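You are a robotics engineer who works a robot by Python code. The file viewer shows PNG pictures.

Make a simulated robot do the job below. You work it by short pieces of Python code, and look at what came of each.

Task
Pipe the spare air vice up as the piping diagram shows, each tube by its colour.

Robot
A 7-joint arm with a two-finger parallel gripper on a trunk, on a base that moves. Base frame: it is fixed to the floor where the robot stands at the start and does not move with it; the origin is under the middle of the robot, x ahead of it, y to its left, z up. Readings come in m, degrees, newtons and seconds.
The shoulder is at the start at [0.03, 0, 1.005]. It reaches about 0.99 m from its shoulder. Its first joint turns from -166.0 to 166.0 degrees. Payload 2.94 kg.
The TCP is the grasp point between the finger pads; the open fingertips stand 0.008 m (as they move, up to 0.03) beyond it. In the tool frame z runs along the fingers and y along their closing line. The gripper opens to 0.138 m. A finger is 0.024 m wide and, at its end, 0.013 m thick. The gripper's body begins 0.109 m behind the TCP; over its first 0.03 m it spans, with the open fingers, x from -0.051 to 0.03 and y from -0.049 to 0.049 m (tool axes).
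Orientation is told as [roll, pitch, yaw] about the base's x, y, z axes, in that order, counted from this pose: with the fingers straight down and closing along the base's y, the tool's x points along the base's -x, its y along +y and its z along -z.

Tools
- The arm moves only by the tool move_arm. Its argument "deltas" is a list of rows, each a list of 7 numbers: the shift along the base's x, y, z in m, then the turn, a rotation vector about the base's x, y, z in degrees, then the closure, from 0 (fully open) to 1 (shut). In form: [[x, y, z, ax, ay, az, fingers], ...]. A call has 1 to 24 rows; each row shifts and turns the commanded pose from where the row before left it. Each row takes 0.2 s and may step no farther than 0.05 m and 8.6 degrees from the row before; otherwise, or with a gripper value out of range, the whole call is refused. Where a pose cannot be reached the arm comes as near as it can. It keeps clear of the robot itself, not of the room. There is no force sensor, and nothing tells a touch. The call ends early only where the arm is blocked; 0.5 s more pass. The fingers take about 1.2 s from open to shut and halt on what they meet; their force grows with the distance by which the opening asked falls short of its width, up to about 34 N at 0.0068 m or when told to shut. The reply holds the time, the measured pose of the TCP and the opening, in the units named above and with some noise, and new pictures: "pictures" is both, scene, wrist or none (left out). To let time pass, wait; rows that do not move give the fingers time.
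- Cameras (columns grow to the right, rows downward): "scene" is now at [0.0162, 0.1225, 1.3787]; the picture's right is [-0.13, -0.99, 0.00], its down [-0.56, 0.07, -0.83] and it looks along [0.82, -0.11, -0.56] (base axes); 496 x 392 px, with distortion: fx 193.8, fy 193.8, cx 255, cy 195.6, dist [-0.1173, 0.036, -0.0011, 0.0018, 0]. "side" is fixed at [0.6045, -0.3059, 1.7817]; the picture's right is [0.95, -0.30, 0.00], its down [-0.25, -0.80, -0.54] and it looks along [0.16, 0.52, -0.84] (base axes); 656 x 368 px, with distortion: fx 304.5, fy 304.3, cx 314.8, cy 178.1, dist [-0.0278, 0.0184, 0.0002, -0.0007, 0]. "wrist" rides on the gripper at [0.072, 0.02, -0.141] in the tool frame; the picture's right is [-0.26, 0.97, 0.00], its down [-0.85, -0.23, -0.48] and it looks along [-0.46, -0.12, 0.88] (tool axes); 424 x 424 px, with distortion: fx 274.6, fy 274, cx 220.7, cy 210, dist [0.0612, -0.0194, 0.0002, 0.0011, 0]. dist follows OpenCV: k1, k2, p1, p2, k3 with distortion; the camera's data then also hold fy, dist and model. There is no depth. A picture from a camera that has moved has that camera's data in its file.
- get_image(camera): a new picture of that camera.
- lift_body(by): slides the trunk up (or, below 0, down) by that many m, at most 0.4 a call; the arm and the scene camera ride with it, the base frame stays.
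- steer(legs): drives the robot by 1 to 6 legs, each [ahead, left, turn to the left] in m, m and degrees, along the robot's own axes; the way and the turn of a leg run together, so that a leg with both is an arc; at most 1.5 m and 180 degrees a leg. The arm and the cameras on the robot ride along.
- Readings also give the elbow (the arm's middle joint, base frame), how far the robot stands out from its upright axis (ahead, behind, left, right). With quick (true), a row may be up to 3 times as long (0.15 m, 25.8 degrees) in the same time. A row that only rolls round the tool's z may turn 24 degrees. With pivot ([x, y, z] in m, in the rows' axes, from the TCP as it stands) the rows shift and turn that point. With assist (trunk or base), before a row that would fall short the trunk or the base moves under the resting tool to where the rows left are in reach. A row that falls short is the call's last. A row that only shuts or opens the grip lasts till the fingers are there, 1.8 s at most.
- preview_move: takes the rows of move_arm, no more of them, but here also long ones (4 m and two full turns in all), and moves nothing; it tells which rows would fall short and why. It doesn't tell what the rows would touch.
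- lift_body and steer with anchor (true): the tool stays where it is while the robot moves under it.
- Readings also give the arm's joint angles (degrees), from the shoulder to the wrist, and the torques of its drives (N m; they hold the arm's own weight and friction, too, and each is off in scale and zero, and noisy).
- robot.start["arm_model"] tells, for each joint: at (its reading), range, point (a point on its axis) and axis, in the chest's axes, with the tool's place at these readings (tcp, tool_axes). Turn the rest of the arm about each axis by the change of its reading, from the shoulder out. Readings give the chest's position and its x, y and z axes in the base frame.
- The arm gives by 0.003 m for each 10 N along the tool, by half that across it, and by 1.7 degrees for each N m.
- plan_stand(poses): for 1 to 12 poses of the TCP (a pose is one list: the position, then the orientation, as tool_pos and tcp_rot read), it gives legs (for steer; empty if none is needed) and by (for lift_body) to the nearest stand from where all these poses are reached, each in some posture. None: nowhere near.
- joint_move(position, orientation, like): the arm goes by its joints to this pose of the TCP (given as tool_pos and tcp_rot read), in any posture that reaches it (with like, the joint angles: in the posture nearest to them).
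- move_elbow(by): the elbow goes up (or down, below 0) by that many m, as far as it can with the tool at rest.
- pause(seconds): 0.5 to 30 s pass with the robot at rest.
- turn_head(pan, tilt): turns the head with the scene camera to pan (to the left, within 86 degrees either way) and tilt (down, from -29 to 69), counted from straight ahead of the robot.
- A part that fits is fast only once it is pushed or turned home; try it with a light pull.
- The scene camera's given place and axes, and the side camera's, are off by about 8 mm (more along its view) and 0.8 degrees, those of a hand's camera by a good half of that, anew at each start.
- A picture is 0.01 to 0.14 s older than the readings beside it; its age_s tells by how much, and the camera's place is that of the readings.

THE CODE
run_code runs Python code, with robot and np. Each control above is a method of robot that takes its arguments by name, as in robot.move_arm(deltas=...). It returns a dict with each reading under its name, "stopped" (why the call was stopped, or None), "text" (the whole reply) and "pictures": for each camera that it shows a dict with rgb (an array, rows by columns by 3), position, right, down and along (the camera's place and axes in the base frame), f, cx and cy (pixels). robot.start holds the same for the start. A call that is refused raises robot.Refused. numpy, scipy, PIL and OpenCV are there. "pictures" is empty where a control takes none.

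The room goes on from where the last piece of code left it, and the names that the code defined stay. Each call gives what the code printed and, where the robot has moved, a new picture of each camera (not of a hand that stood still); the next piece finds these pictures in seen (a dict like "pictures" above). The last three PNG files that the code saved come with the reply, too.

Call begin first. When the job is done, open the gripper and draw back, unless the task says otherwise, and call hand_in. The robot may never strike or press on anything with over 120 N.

Request:
begin()

```text
The code runs in /workdir/runs/start0.
time_s: 0.0
tool_pos: [0.3953, -0.1743, 0.9972]
tcp_rot: [0.1, 0.0, -0.1]
finger_gap: 0.138
joint angles: [17.6, 5.1, -8.5, 105.6, 0.8, 69.4, -26.3]
joint torques: [-0.08, -11.39, -0.14, -7.53, -0.03, 0.01, 0.04]
elbow: [0.0907, -0.0247, 1.3603]
trunk travel left (down, up): [-0.225, 0.229]
robot x, y, heading: [0.0, -0.0022, -0.1]
stands out: [0.447, 0.283, 0.283, 0.283]
chest position: [-0.0001, -0.0002, 1.005]
chest axes: [[1.0, 0.0, 0.0], [0.0, 1.0, 0.0], [0.0, 0.0, 1.0]]
head pan, tilt: [-7.4, 34.4]
at 0 s; pictures: scene, wrist, side
```

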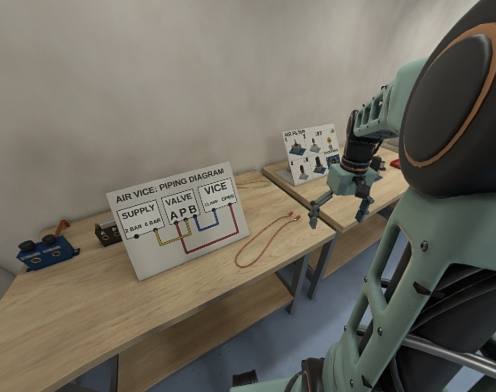

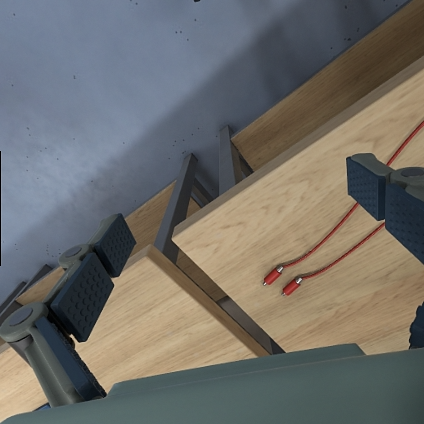

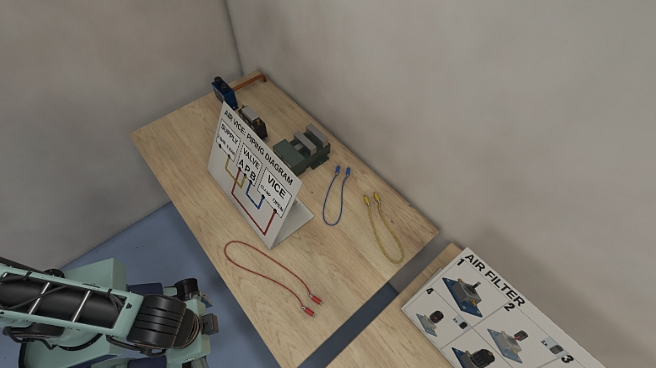

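```python
import cv2, json, os
from PIL import Image
print(robot.start.keys())
for k,v in robot.start.items():
    if k not in ('pictures','text'): print(k,v)
for k,p in robot.start['pictures'].items():
    print(k,{a:b for a,b in p.items() if a!='rgb'})
def save(name,rgb,box=None,s=3):
    im=Image.fromarray(rgb)
    if box: im=im.crop(box)
    im=im.resize((int(im.width*s),int(im.height*s)),Image.LANCZOS)
    im.save(name)
P=robot.start['pictures']
save('a.png',P['scene']['rgb'],(0,140,330,300),4)
save('b.png',P['side']['rgb'],(180,50,450,330),4)
print(os.getcwd())
```

```text
dict_keys(['stopped', 'text', 'time_s', 'tool_pos', 'tcp_rot', 'finger_gap', 'joint angles', 'joint torques', 'elbow', 'trunk travel left (down, up)', 'robot x, y, heading', 'stands out', 'chest position', 'chest axes', 'head pan, tilt', 'pictures', 'arm_model'])
stopped None
time_s 0.0
tool_pos [0.3953, -0.1743, 0.9972]
tcp_rot [0.1, 0.0, -0.1]
finger_gap 0.138
joint angles [17.6, 5.1, -8.5, 105.6, 0.8, 69.4, -26.3]
joint torques [-0.08, -11.39, -0.14, -7.53, -0.03, 0.01, 0.04]
elbow [0.0907, -0.0247, 1.3603]
trunk travel left (down, up) [-0.225, 0.229]
robot x, y, heading [0.0, -0.0022, -0.1]
stands out [0.447, 0.283, 0.283, 0.283]
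chest position [-0.0001, -0.0002, 1.005]
chest axes [[1.0, 0.0, 0.0], [0.0, 1.0, 0.0], [0.0, 0.0, 1.0]]
head pan, tilt [-7.4, 34.4]
arm_model {'at': [17.56, 5.09, -8.45, 105.62, 0.8, 69.35, -26.26], 'range': [[-164.0, 164.0], [-84.0, 118.0], [-147.0, 147.0], [2.0, 147.0], [-164.0, 164.0], [-115.0, 115.0], [-172.0, 172.0]], 'point': [[0.03, 0.0, -0.14], [0.03, 0.0, 0.0], [0.0391, -0.0029, 0.1076], [0.091, -0.0246, 0.3556], [0.1961, -0.0759, 0.3481], [0.3958, -0.1744, 0.2641], [0.3958, -0.1744, 0.1941]], 'axis': [[0.0, 0.0, -1.0], [0.3018, 0.9534, 0.0], [0.0845, -0.0268, 0.9961], [0.4381, 0.8989, -0.013], [0.8391, -0.4141, -0.3527], [0.4425, 0.8968, 0.0], [0.0, 0.0001, -1.0]], 'slides': [False, False, False, False, False, False, False], 'tcp': [0.3958, -0.1744, -0.0079], 'tool_axes': [[-1.0, 0.0001, 0.0], [0.0001, 1.0, 0.0001], [0.0, 0.0001, -1.0]]}
scene {'position': array([0.0162, 0.1225, 1.3787]), 'right': array([-0.1293, -0.9916,  0.    ]), 'down': array([-0.56  ,  0.073 , -0.8253]), 'along': array([ 0.8184, -0.1067, -0.5647]), 'f': 193.8, 'cx': 255.0, 'cy': 195.6, 'fy': 193.8, 'dist': array([-0.1173,  0.036 , -0.0011,  0.0018,  0.    ]), 'model': 'radial', 'age_s': 0.101}
wrist {'position': array([ 0.3241, -0.154 ,  1.1383]), 'right': array([ 2.610e-01,  9.654e-01, -3.000e-04]), 'down': array([ 0.8494, -0.2296,  0.4753]), 'along': array([ 0.4586, -0.1244, -0.8798]), 'f': 274.6, 'cx': 220.7, 'cy': 210.0, 'fy': 274.0, 'dist': array([ 0.0612, -0.0194,  0.0002,  0.0011,  0.    ]), 'model': 'radial', 'age_s': 0.111}
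side {'position': array([ 0.6045, -0.3059,  1.7817]), 'right': array([ 0.9542, -0.2992,  0.    ]), 'down': array([-0.2516, -0.8024, -0.5411]), 'along': array([ 0.1619,  0.5163, -0.841 ]), 'f': 304.5, 'cx': 314.8, 'cy': 178.1, 'fy': 304.3, 'dist': array([-0.0278,  0.0184,  0.0002, -0.0007,  0.    ]), 'model': 'radial', 'age_s': 0.119}
/workdir/runs/start0
at 0 s; pictures: a.png, b.png
```

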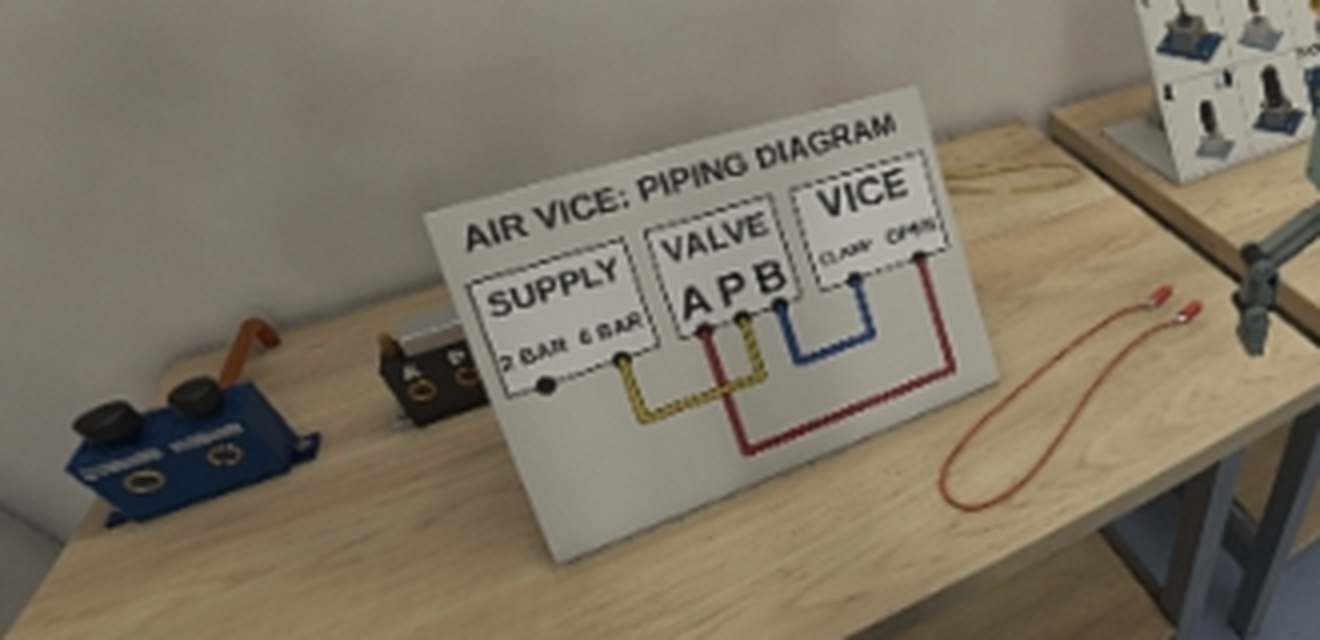

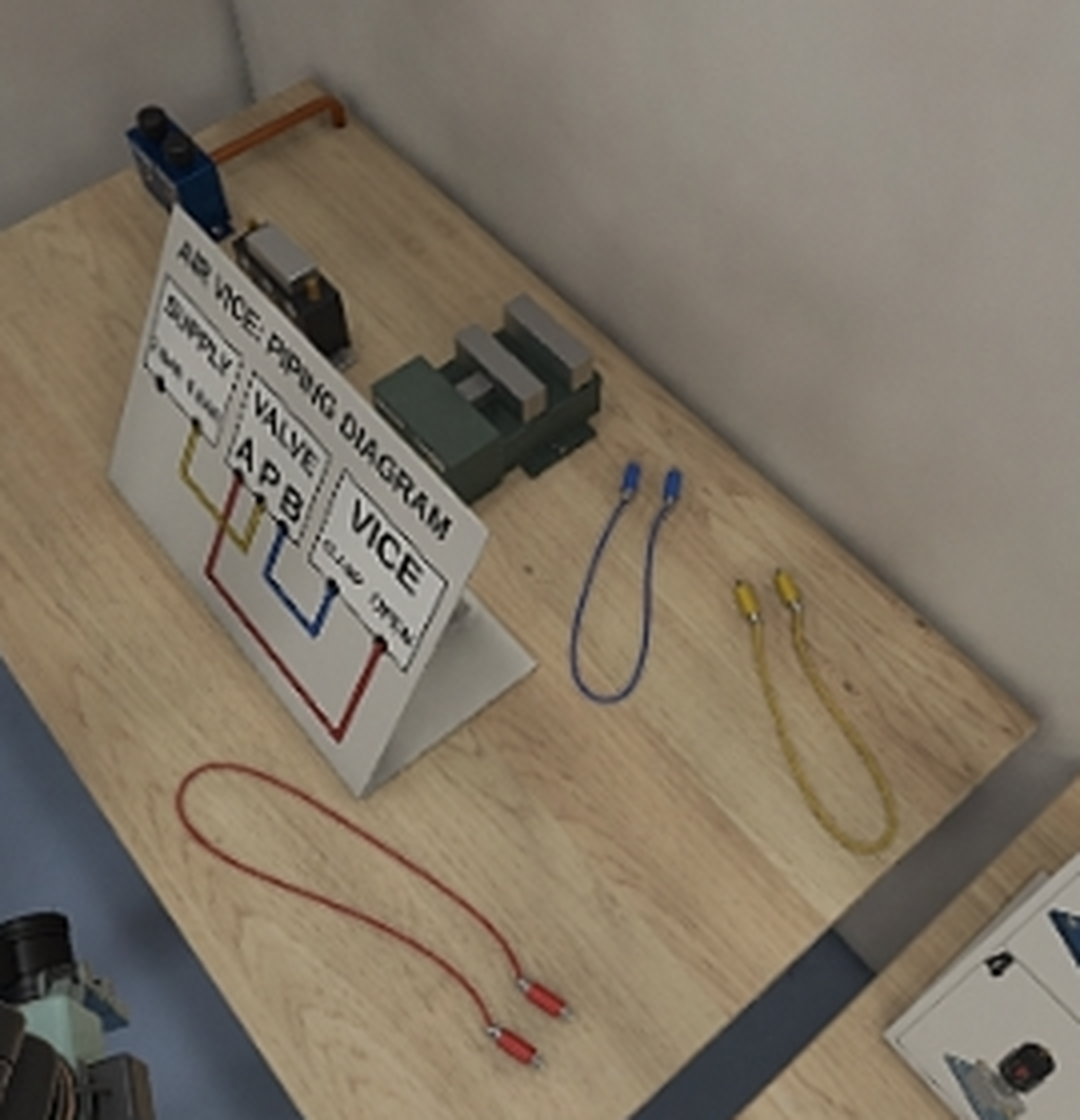

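```python
from scipy.spatial.transform import Rotation as Rot
def K(p): return np.array([[p['f'],0,p['cx']],[0,p.get('fy',p['f']),p['cy']],[0,0,1.]])
def Rc(p):
    R=np.array([p['right'],p['down'],p['along']],float).T
    u,s,vt=np.linalg.svd(R); return u@vt
def ray(p,uv):
    n=cv2.undistortPointsIter(np.array([[uv]],float),K(p),np.array(p['dist'],float),None,None,(3,100,1e-9))[0,0]
    d=Rc(p)@np.array([n[0],n[1],1]); return np.array(p['position'],float),d/np.linalg.norm(d)
def proj(p,X):
    X=np.atleast_2d(np.array(X,float)); c=(X-np.array(p['position']))@Rc(p)
    return cv2.projectPoints(c,np.zeros(3),np.zeros(3),K(p),np.array(p['dist'],float))[0][:,0]
def onz(p,uv,z):
    o,d=ray(p,uv); return o+d*(z-o[2])/d[2]
def tri(obs):
    A=np.zeros((3,3));b=np.zeros(3);rs=[ray(p,uv) for p,uv in obs]
    for o,d in rs:
        M=np.eye(3)-np.outer(d,d);A+=M;b+=M@o
    X=np.linalg.solve(A,b)
    return X,[round(float(np.linalg.norm(np.cross(X-o,d))),4) for o,d in rs]
np.set_printoptions(precision=4,suppress=True)
sc,sd,wr=P['scene'],P['side'],P['wrist']
def A_(x,y): return (x/4-.5,140+y/4-.5)
def B_(x,y): return (180+x/4-.5,50+y/4-.5)
for n,a,b in [('board TL',(425,213),(176,205)),('TR',(917,86),(489,527)),('BR',(1000,382),(360,797)),('BL',(558,563),(107,478)),('red1',(1160,295),(545,1000)),('red2',(1190,312),(516,1045)),('corner back right',(1022,120),(1040,720)),('knob1',(107,415),(152,118)),('knob2',(195,392),(178,148))]:
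    print(n,tri([(sc,A_(*a)),(sd,B_(*b))]))
print(tri([(wr,(273,276)),(sd,B_(516,1045)),(sc,A_(1190,312))]))
ims=[]
for pan,tilt in [(45,30),(-60,25),(86,25)]:
    r=robot.turn_head(pan=pan,tilt=tilt); ims.append(r['pictures']['scene'])
save('a.png',np.hstack([i['rgb'] for i in ims]),None,1.3)
```

```text
board TL (array([0.5423, 0.5222, 1.0662]), [0.0017, 0.0017])
TR (array([0.7042, 0.1326, 1.0717]), [0.0015, 0.0015])
BR (array([0.5659, 0.0722, 0.808 ]), [0.0012, 0.0012])
BL (array([0.4016, 0.4606, 0.806 ]), [0.0005, 0.0005])
red1 (array([ 0.6655, -0.1246,  0.817 ]), [0.0049, 0.0049])
red2 (array([ 0.635 , -0.1493,  0.8155]), [0.0036, 0.0036])
corner back right (array([ 1.1456, -0.0303,  0.8024]), [0.0062, 0.0062])
knob1 (array([0.5219, 0.8598, 0.8981]), [0.0007, 0.0007])
knob2 (array([0.542 , 0.8054, 0.8969]), [0.0019, 0.0019])
(array([ 0.6345, -0.1505,  0.8108]), [0.005, 0.0017, 0.0065])
at 7 s; pictures: scene, wrist, side, a.png
```

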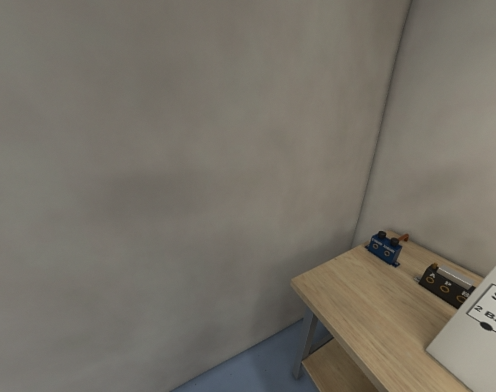

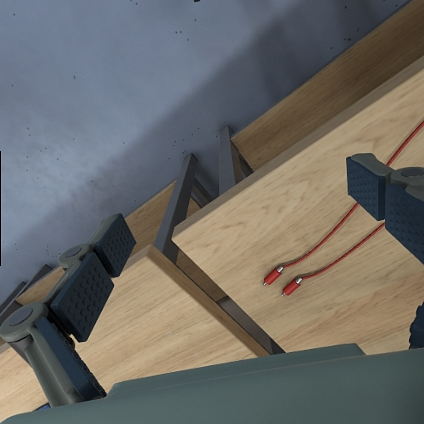

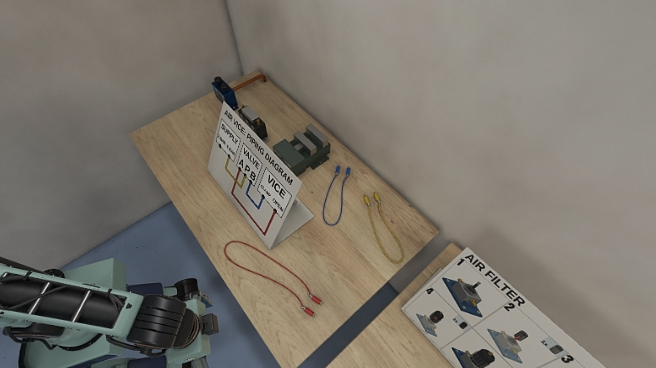

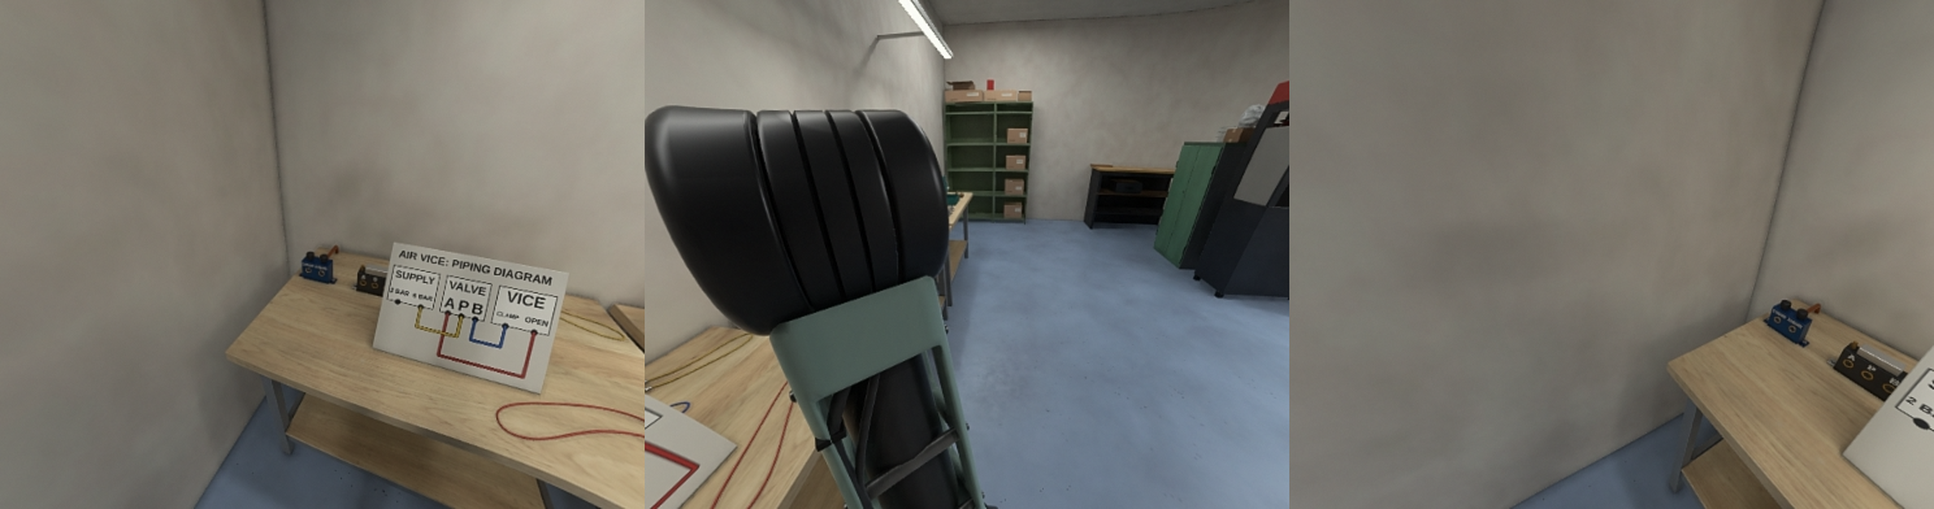

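```python
ZT=0.805
for n,uv in [('front left',(130,134)),('back left',(259,69)),('back right',(439,230)),('front right',(296,372))]:
    print(n,onz(sd,uv,ZT))
def ortho(p,th,u0,u1,v0,v1,z,res=0.001,grid=0.1):
    # bench frame: u = into bench, v = left ; image up = +u, left=+v
    c,s=np.cos(np.radians(th)),np.sin(np.radians(th))
    us=np.arange(u1,u0,-res);vs=np.arange(v1,v0,-res)
    V,U=np.meshgrid(vs,us)
    X=np.stack([U*c-V*s,U*s+V*c,np.full_like(U,z)],-1).reshape(-1,3)
    cc=(X-np.array(p['position']))@Rc(p)
    x=cc[:,0]/cc[:,2];y=cc[:,1]/cc[:,2];r2=x*x+y*y
    k1,k2,p1,p2,k3=p['dist']
    f=1+k1*r2+k2*r2*r2
    xd=x*f+2*p1*x*y+p2*(r2+2*x*x);yd=y*f+p1*(r2+2*y*y)+2*p2*x*y
    mx=(xd*p['f']+p['cx']);my=(yd*p['fy']+p['cy']);mx[cc[:,2]<=0]=-1
    im=cv2.remap(p['rgb'],mx.reshape(U.shape).astype('f4'),my.reshape(U.shape).astype('f4'),cv2.INTER_CUBIC)
    if grid:
        for u in np.arange(np.ceil(u0/grid)*grid,u1,grid):
            yy=int(round((u1-u)/res));cv2.line(im,(0,yy),(im.shape[1],yy),(0,255,255),1);cv2.putText(im,'%.2f'%u,(2,yy-2),0,.45,(0,255,0),1)
        for v in np.arange(np.ceil(v0/grid)*grid,v1,grid):
            xx=int(round((v1-v)/res));cv2.line(im,(xx,0),(xx,im.shape[0]),(0,255,255),1);cv2.putText(im,'%.2f'%v,(xx+2,12),0,.45,(0,255,0),1)
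    return im
save('a.png',ortho(sd,23,0.2,1.2,-0.6,0.9,ZT),None,1)
```

```text
front left [0.1117 0.7406 0.805 ]
back left [0.7209 0.9943 0.805 ]
back right [ 1.1381 -0.0381  0.805 ]
front right [ 0.5562 -0.2899  0.805 ]
at 7 s; pictures: a.png
```

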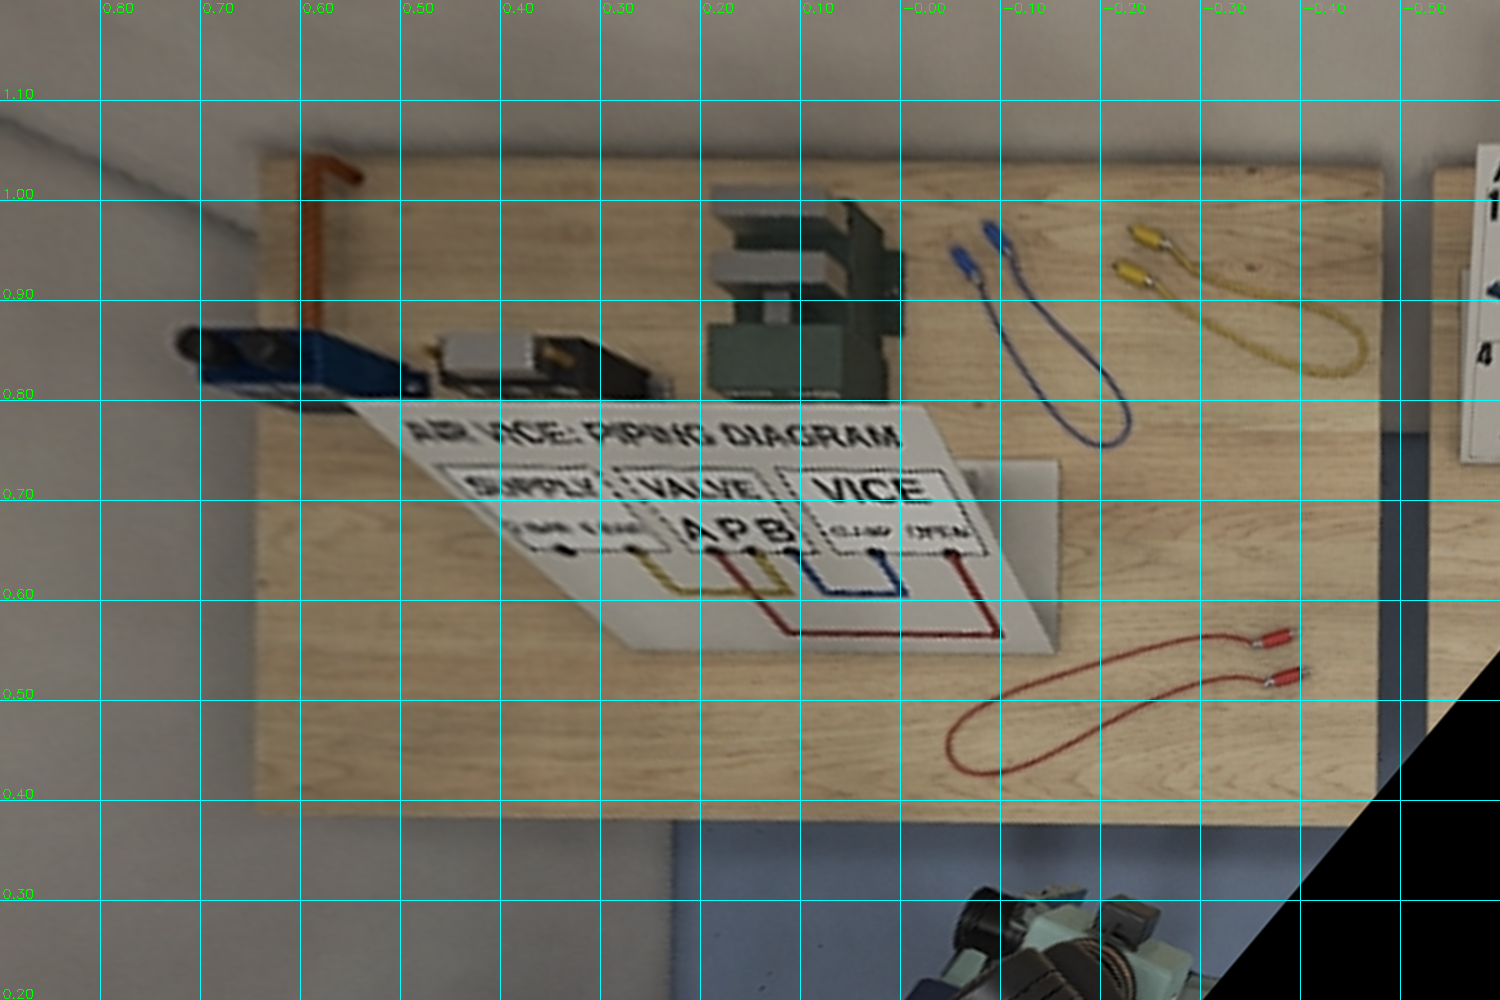

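```python
TH=22.6
def Rz(a): return Rot.from_euler('z',a,degrees=True).as_matrix()
def Ry(a): return Rot.from_euler('y',a,degrees=True).as_matrix()
def Rx(a): return Rot.from_euler('x',a,degrees=True).as_matrix()
RB=Rz(TH)
def W(b): return RB@np.array(b,float)       # bench->world
def Bn(w): return RB.T@np.array(w,float)    # world->bench
R0=np.diag([-1.,1,-1])
def rpy2R(e): return Rot.from_euler('xyz',e,degrees=True).as_matrix()@R0
def R2rpy(R): return Rot.from_matrix(R@R0).as_euler('xyz',degrees=True)
AM=robot.start['arm_model']
def fk(q,chest=None,axes=None):
    R=np.eye(3);t=np.zeros(3);pts=[]
    for i in range(7):
        p=np.array(AM['point'][i]);a=np.array(AM['axis'][i]);a=a/np.linalg.norm(a)
        pts.append(R@p+t)
        Ri=Rot.from_rotvec(a*np.radians(q[i]-AM['at'][i])).as_matrix()
        t=t+R@(p-Ri@p);R=R@Ri
    tcp=R@np.array(AM['tcp'])+t;Rt=R@np.array(AM['tool_axes']).T
    pts=np.array(pts)
    if chest is not None:
        C=np.array(axes).T;pts=pts@C.T+chest;tcp=C@tcp+chest;Rt=C@Rt
    return tcp,Rt,pts
S={'last':robot.start,'grip':0.0}
def upd(r):
    S['last']=r
    if r.get('stopped'): print('STOPPED:',r['stopped'])
    return r
def pose():
    r=S['last'];return np.array(r['tool_pos']),rpy2R(r['tcp_rot'])
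def show(r=None):
    r=r or S['last']
    print('t',r['time_s'],'tcpB',Bn(r['tool_pos']),'rotB',R2rpy(RB.T@rpy2R(r['tcp_rot'])).round(1),'gap',r['finger_gap'],'q',r['joint angles'],'elbowB',Bn(r['elbow']).round(3),'baseB',Bn(list(r['robot x, y, heading'][:2])+[r['chest position'][2]]).round(3),round(r['robot x, y, heading'][2]-TH,1))
def rows_to(p0,Ra,p1,Rb,g,step=0.04,astep=7.5,nmin=1):
    dp=p1-p0;rv=Rot.from_matrix(Rb@Ra.T).as_rotvec(degrees=True)
    n=int(max(nmin,np.ceil(np.linalg.norm(dp)/step),np.ceil(np.linalg.norm(rv)/astep)))
    return [[float(x) for x in list(dp/n)+list(rv/n)+[g]] for _ in range(n)]
r=upd(robot.turn_head(pan=10,tilt=69)); print(r['text'])
save('a.png',r['pictures']['scene']['rgb'],None,2)
```

```text
time_s: 8.4
tool_pos: [0.3953, -0.1743, 0.9972]
tcp_rot: [0.1, 0.0, -0.1]
finger_gap: 0.138
joint angles: [17.6, 5.1, -8.5, 105.6, 0.8, 69.4, -26.3]
joint torques: [0.1, -11.56, -0.13, -7.47, -0.02, -0.01, 0.02]
elbow: [0.0907, -0.0247, 1.3603]
trunk travel left (down, up): [-0.225, 0.229]
robot x, y, heading: [0.0, -0.0022, -0.1]
stands out: [0.447, 0.283, 0.283, 0.283]
chest position: [-0.0001, -0.0002, 1.005]
chest axes: [[1.0, 0.0, 0.0], [0.0, 1.0, 0.0], [0.0, 0.0, 1.0]]
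head pan, tilt: [9.9, 68.8]
at 8 s; pictures: scene, wrist, side, a.png
```

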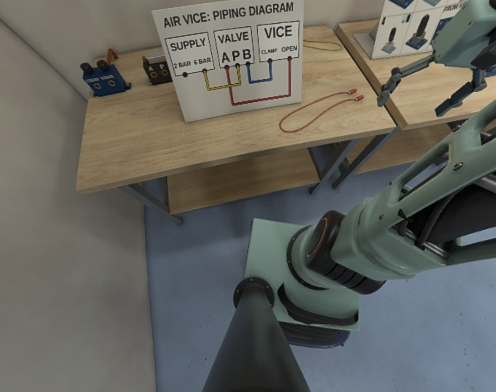

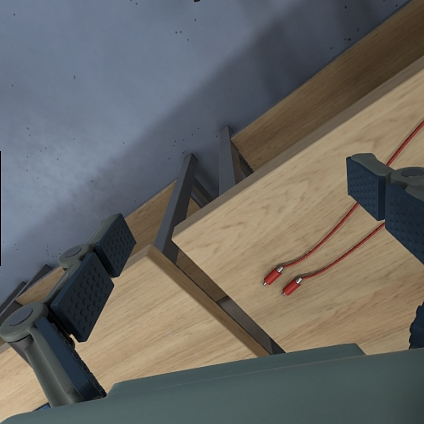

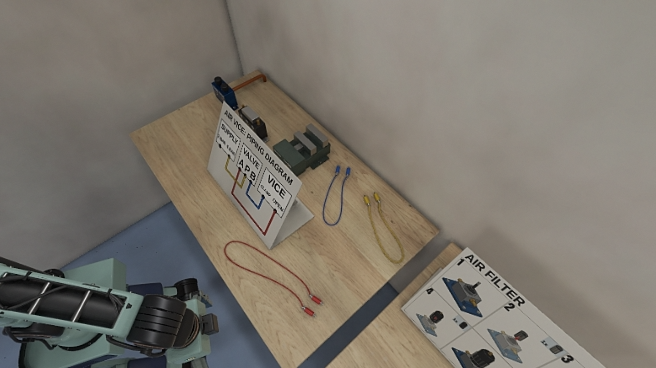

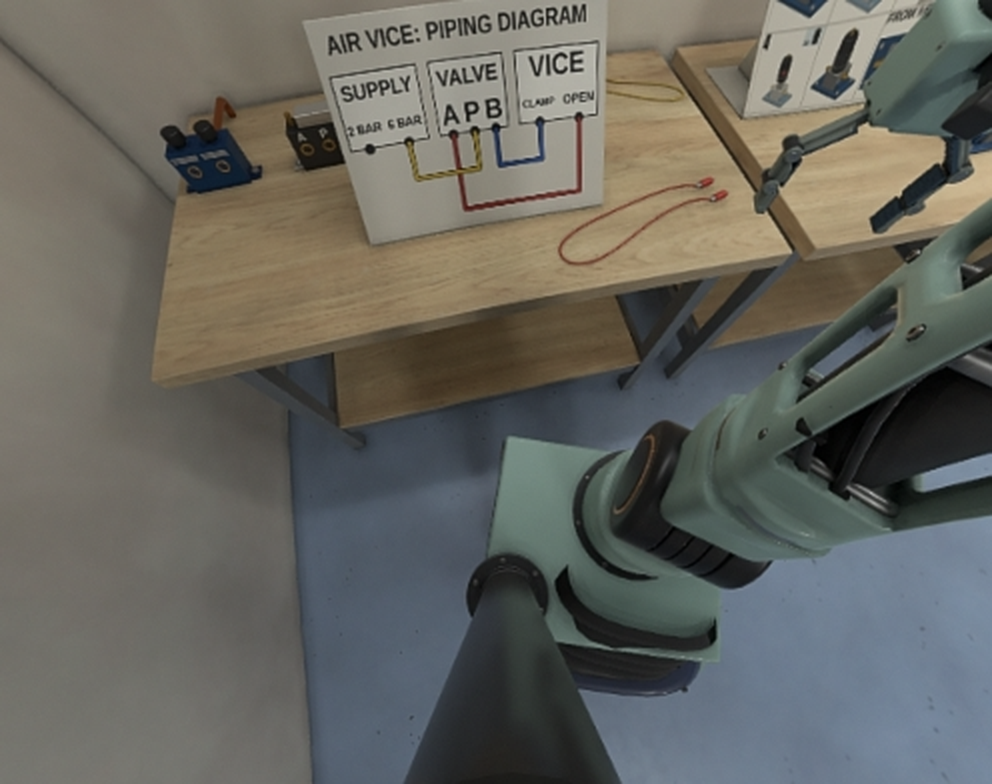

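```python
p=r['pictures']['scene']
for uv in [(358/2,446/2),(625/2,387/2),(300/2,600/2),(310/2,780/2)]:
    print(Bn(onz(p,uv,0)))
for uv in [(153/2,376/2),(790/2,252/2),(371/2,246/2),(603/2,206/2)]:
    print('top',Bn(onz(p,uv,ZT)))
CAMT=np.array([0.072,0.02,-0.141])
w=robot.start['pictures']['wrist']
Rt0=rpy2R(robot.start['tcp_rot'])
RCT=Rt0.T@Rc(w);print(RCT, Rt0.T@(w['position']-np.array(robot.start['tool_pos'])))
def RBt(yaw=0,pitch=0,roll=0):
    # tool orientation in bench terms: pitch>0 leans the fingertips toward the heading (yaw) direction
    return RB@Rz(yaw)@Ry(-pitch)@Rx(roll)@R0
def go(pb=None,R=None,g=None,step=0.04,astep=7.5,pics=None,nmin=1,pv=False,assist=None,verbose=True):
    p0,Ra=pose()
    p1=W(pb) if pb is not None else p0
    Rb=R if R is not None else Ra
    gg=S['grip'] if g is None else g
    rows=rows_to(p0,Ra,p1,Rb,gg,step,astep,nmin)
    if pv:
        print(robot.preview_move(deltas=rows[:24])['text']);return
    S['grip']=gg
    for i in range(0,len(rows),24):
        kw={}
        if pics and i+24>=len(rows): kw['pictures']=pics
        if assist: kw['assist']=assist
        r=upd(robot.move_arm(deltas=rows[i:i+24],**kw))
        if r['stopped']: break
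    if verbose: show()
    return r
upd(robot.lift_body(by=0.12));show()
go([0.55,-0.33,1.1],RBt(60,0),pv=True)
```

```text
[0.4537 0.6042 0.    ]
[ 0.4618 -0.3927  0.    ]
[-0.0165  0.8487  0.    ]
[-0.498   0.8506  0.    ]
top [0.3865 0.6561 0.805 ]
top [ 0.3882 -0.4586  0.805 ]
top [0.5566 0.2772 0.805 ]
top [ 0.556  -0.1506  0.805 ]
[[-0.2594 -0.8498 -0.4589]
 [ 0.9658 -0.2272 -0.1251]
 [ 0.002  -0.4756  0.8796]] [ 0.0712  0.0204 -0.1411]
t 10.4 tcpB [ 0.2984 -0.3118  1.116 ] rotB [  0.1   0.  -22.7] gap 0.138 q [17.2, 5.1, -8.8, 105.8, 0.8, 69.2, -26.3] elbowB [ 0.074 -0.058  1.482] baseB [-0.001 -0.002  1.125] -22.7
every row is in reach
at 10 s; pictures: scene, wrist, side
```

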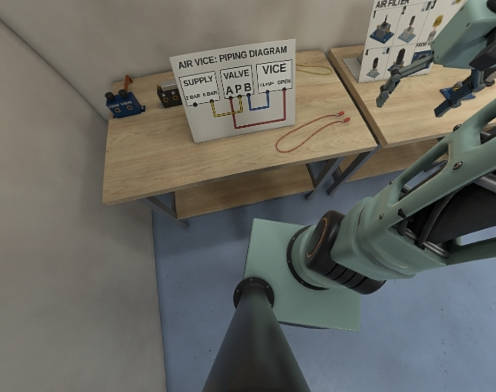

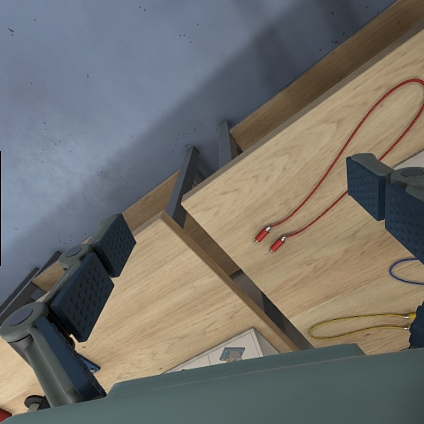

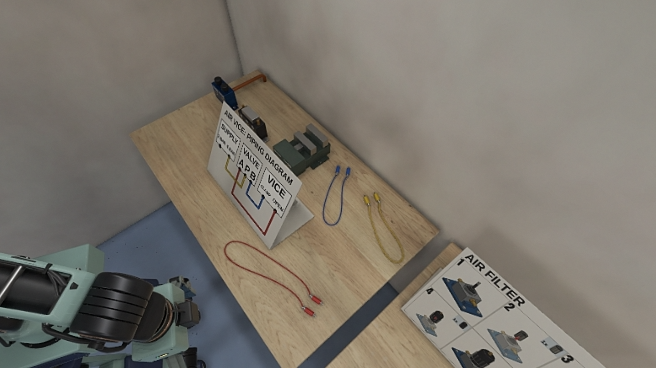

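```python
def base_now():
    x,y,h=S['last']['robot x, y, heading'];return np.array([x,y]),h
def drive(u,v,hd=0,anchor=False):
    xy,h=base_now();t=W([u,v,0])[:2]
    d=Rz(-h)[:2,:2]@(t-xy);dh=TH+hd-h
    legs=[]
    if abs(dh)>3:
        legs.append([0,0,float(dh)]);d=Rz(-(h+dh))[:2,:2]@(t-xy);legs.append([float(d[0]),float(d[1]),0])
    else: legs.append([float(d[0]),float(d[1]),float(dh)])
    kw={'anchor':True} if anchor else {}
    r=upd(robot.steer(legs=legs,**kw));show();return r
r=drive(0.10,-0.12)
print(r['text'])
r=upd(robot.turn_head(pan=10,tilt=45))
```

```text
t 13.4 tcpB [ 0.4948 -0.2948  1.1169] rotB [ 0.   0.  -0.2] gap 0.138 q [17.2, 5.1, -8.8, 105.7, 0.8, 69.3, -26.3] elbowB [ 0.191 -0.145  1.48 ] baseB [ 0.103 -0.121  1.126] -0.1
time_s: 13.4
tool_pos: [0.5701, -0.082, 1.1169]
tcp_rot: [0.0, 0.0, 22.4]
finger_gap: 0.138
joint angles: [17.2, 5.1, -8.8, 105.7, 0.8, 69.3, -26.3]
joint torques: [-0.27, -12.18, -0.2, -7.32, -0.11, -0.08, 0.08]
elbow: [0.2323, -0.0604, 1.48]
trunk travel left (down, up): [-0.345, 0.108]
robot x, y, heading: [0.1412, -0.0719, 22.5]
stands out: [0.447, 0.283, 0.283, 0.283]
chest position: [0.1385, -0.0722, 1.1255]
chest axes: [[0.9242, 0.382, 0.0002], [-0.382, 0.9242, -0.0001], [-0.0002, 0.0, 1.0]]
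head pan, tilt: [9.9, 68.8]
at 15 s; pictures: scene, wrist, side
```

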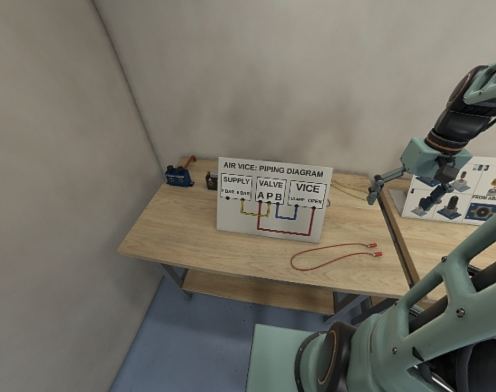

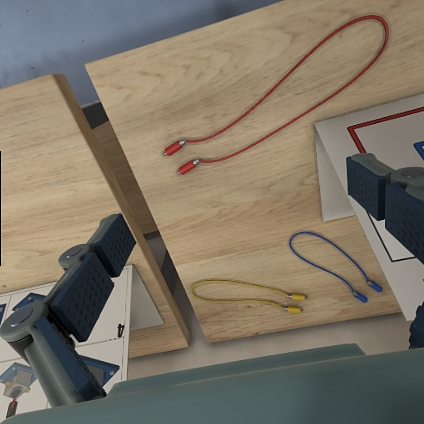

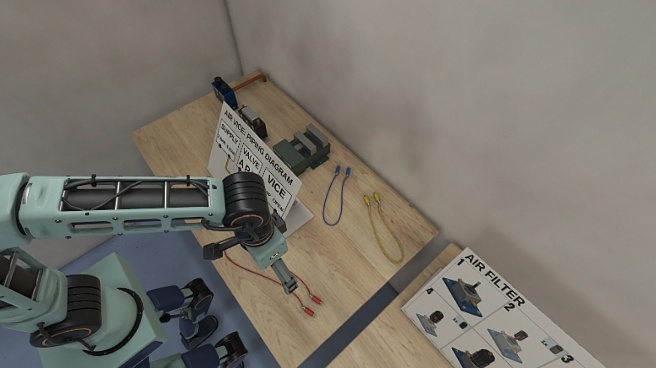

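```python
go([0.70,-0.29,1.08],RBt(80,10))
r=go([0.71,-0.27,0.96],RBt(80,30),pics='wrist')
V1=r['pictures']['wrist']
save('a.png',V1['rgb'][::-1,::-1].copy(),None,2.5)
```

```text
t 17.3 tcpB [ 0.6967 -0.2913  1.0816] rotB [  0.3 -10.   79.9] gap 0.138 q [24.5, 38.8, 6.0, 62.9, 6.2, 80.4, -100.9] elbowB [ 0.363 -0.223  1.386] baseB [ 0.103 -0.121  1.126] -0.1
t 18.7 tcpB [ 0.7124 -0.2694  0.9574] rotB [ -0.6 -30.   80.2] gap 0.138 q [34.5, 51.3, 13.9, 67.4, 19.3, 71.0, -112.9] elbowB [ 0.383 -0.285  1.323] baseB [ 0.103 -0.121  1.126] -0.1
at 19 s; pictures: scene, wrist, side, a.png
```

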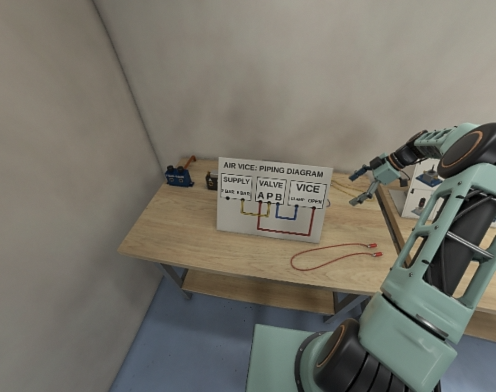

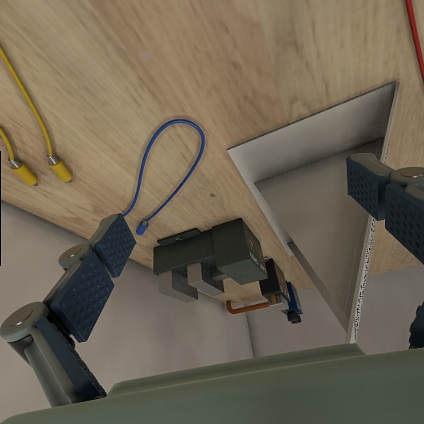

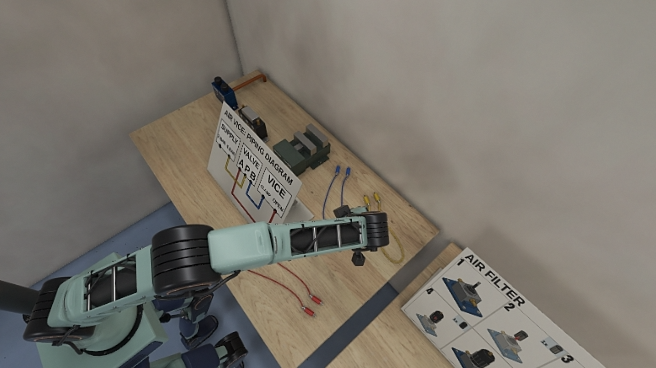

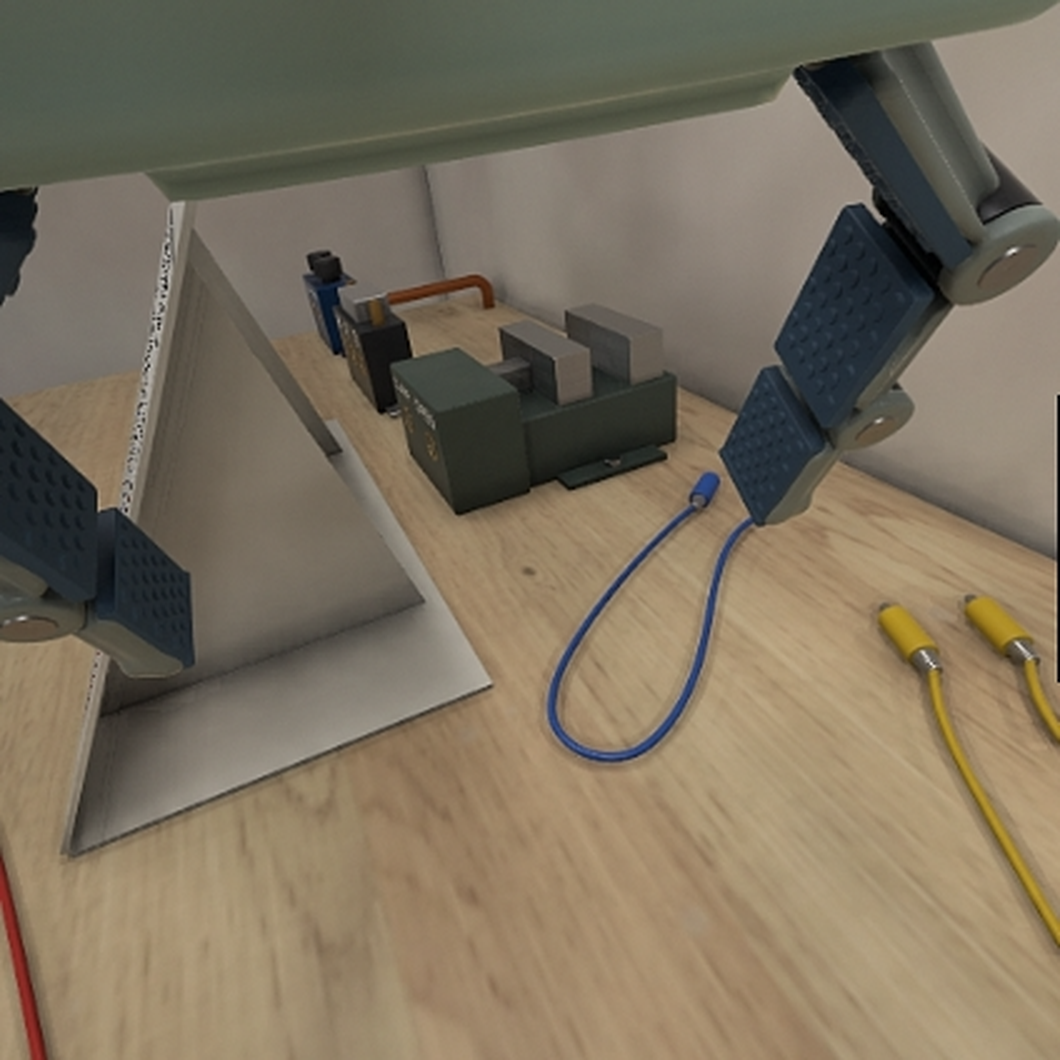

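```python
import time,datetime
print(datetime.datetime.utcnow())
def snap(cam='wrist'):
    r=upd(robot.get_image(camera=cam));p=dict(r['pictures'][cam])
    p['tp']=np.array(r['tool_pos']);p['tR']=rpy2R(r['tcp_rot']);p['q']=r['joint angles'];p['gap']=r['finger_gap'];return p
CAL=[]
CAL.append(snap())
for pb,ang in [([0.70,-0.30,0.95],(80,0)),([0.66,-0.31,0.92],(40,0)),([0.62,-0.33,0.92],(0,0)),([0.58,-0.33,0.93],(-40,0)),([0.56,-0.32,0.93],(-80,0)),([0.58,-0.33,0.95],(-60,-20)),([0.58,-0.33,0.93],(0,-20)),([0.60,-0.33,0.90],(0,15)),([0.66,-0.32,0.96],(0,10,15)),([0.75,-0.30,0.92],(10,20))]:
    go(pb,RBt(*ang),verbose=False);upd(robot.pause(seconds=0.5));CAL.append(snap());show()
save('a.png',np.vstack([np.hstack([c['rgb'] for c in CAL[1:6]]),np.hstack([c['rgb'] for c in CAL[6:11]])]),None,1)
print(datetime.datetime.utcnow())
```

```text
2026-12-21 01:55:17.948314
Traceback (most recent call last):
  File "code8", line 8, in <module>
    CAL.append(snap())
               ~~~~^^
  File "code8", line 6, in snap
    p['tp']=np.array(r['tool_pos']);p['tR']=rpy2R(r['tcp_rot']);p['q']=r['joint angles'];p['gap']=r['finger_gap'];return p
                     ~^^^^^^^^^^^^
KeyError: 'tool_pos'
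at 19 s; pictures: none, as the robot has not moved
```

```python
print(S['last'].keys())
def snap(cam='wrist',wait=0.5):
    r=upd(robot.pause(seconds=wait));p=dict(robot.get_image(camera=cam)['pictures'][cam])
    p['tp']=np.array(r['tool_pos']);p['tR']=rpy2R(r['tcp_rot']);p['q']=r['joint angles'];p['gap']=r['finger_gap'];return p
CAL=[]
CAL.append(snap())
for pb,ang in [([0.70,-0.30,0.95],(80,0)),([0.66,-0.31,0.92],(40,0)),([0.62,-0.33,0.92],(0,0)),([0.58,-0.33,0.93],(-40,0)),([0.56,-0.32,0.93],(-80,0)),([0.58,-0.33,0.95],(-60,-20)),([0.58,-0.33,0.93],(0,-20)),([0.60,-0.33,0.90],(0,15)),([0.66,-0.32,0.96],(0,10,15)),([0.75,-0.30,0.92],(10,20))]:
    r=go(pb,RBt(*ang),verbose=False);CAL.append(snap());show()
    if r['stopped']: break
save('a.png',np.vstack([np.hstack([c['rgb'] for c in CAL[1:6]]),np.hstack([c['rgb'] for c in CAL[6:11]])]),None,1)
```

```text
dict_keys(['stopped', 'text', 'taken', 'pictures'])
t 21.2 tcpB [ 0.6995 -0.2983  0.951 ] rotB [ 0.1 -0.1 79.8] gap 0.138 q [17.9, 43.9, 0.8, 74.7, -0.5, 61.6, -97.1] elbowB [ 0.39  -0.203  1.361] baseB [ 0.103 -0.121  1.126] -0.1
t 23.3 tcpB [ 0.6586 -0.3098  0.9196] rotB [ 0.3  0.  40.3] gap 0.138 q [14.6, 41.3, -7.6, 85.6, 6.4, 53.8, -64.5] elbowB [ 0.384 -0.189  1.372] baseB [ 0.103 -0.121  1.126] -0.1
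t 25.6 tcpB [ 0.621  -0.3317  0.9223] rotB [-0.3 -0.1 -0.1] gap 0.138 q [9.7, 38.4, -18.7, 92.9, 14.7, 51.0, -34.0] elbowB [ 0.373 -0.171  1.383] baseB [ 0.103 -0.121  1.124] -0.1
t 27.7 tcpB [ 0.5799 -0.33    0.9287] rotB [  0.1   0.1 -39.9] gap 0.138 q [3.7, 34.5, -28.2, 101.3, 20.9, 49.4, -1.6] elbowB [ 0.357 -0.153  1.407] baseB [ 0.103 -0.121  1.124] -0.1
t 29.8 tcpB [ 0.5599 -0.3206  0.9297] rotB [  0.1   0.  -79.9] gap 0.138 q [-5.5, 34.3, -39.2, 106.3, 28.1, 49.4, 32.2] elbowB [ 0.354 -0.123  1.406] baseB [ 0.103 -0.121  1.124] -0.1
t 31.6 tcpB [ 0.5814 -0.3303  0.9513] rotB [ -0.1  20.1 -60.3] gap 0.138 q [11.7, 45.2, -29.0, 81.6, 28.3, 79.0, 12.6] elbowB [ 0.399 -0.192  1.358] baseB [ 0.103 -0.121  1.124] -0.1
t 34.3 tcpB [ 0.5802 -0.329   0.9276] rotB [-0.1 20.1  0.1] gap 0.138 q [7.9, 46.0, -20.5, 81.0, 6.4, 73.5, -28.0] elbowB [ 0.407 -0.167  1.353] baseB [ 0.103 -0.121  1.124] -0.1
t 36.3 tcpB [ 0.5997 -0.3302  0.9007] rotB [ -0.  -15.1   0. ] gap 0.138 q [21.6, 30.1, -7.5, 112.4, 24.8, 26.3, -49.0] elbowB [ 0.322 -0.2    1.419] baseB [ 0.103 -0.121  1.124] -0.1
t 37.9 tcpB [ 0.6576 -0.3185  0.9621] rotB [ 14.9 -10.    0.1] gap 0.138 q [24.0, 37.3, -7.4, 87.5, 26.8, 57.5, -46.4] elbowB [ 0.352 -0.224  1.391] baseB [ 0.103 -0.121  1.125] -0.1
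t 39.4 tcpB [ 0.7505 -0.3005  0.9194] rotB [  0.1 -19.7  10.1] gap 0.138 q [16.0, 43.1, -6.3, 85.4, 24.0, 36.7, -47.8] elbowB [ 0.388 -0.195  1.364] baseB [ 0.103 -0.121  1.125] -0.1
at 39 s; pictures: scene, wrist, side
```

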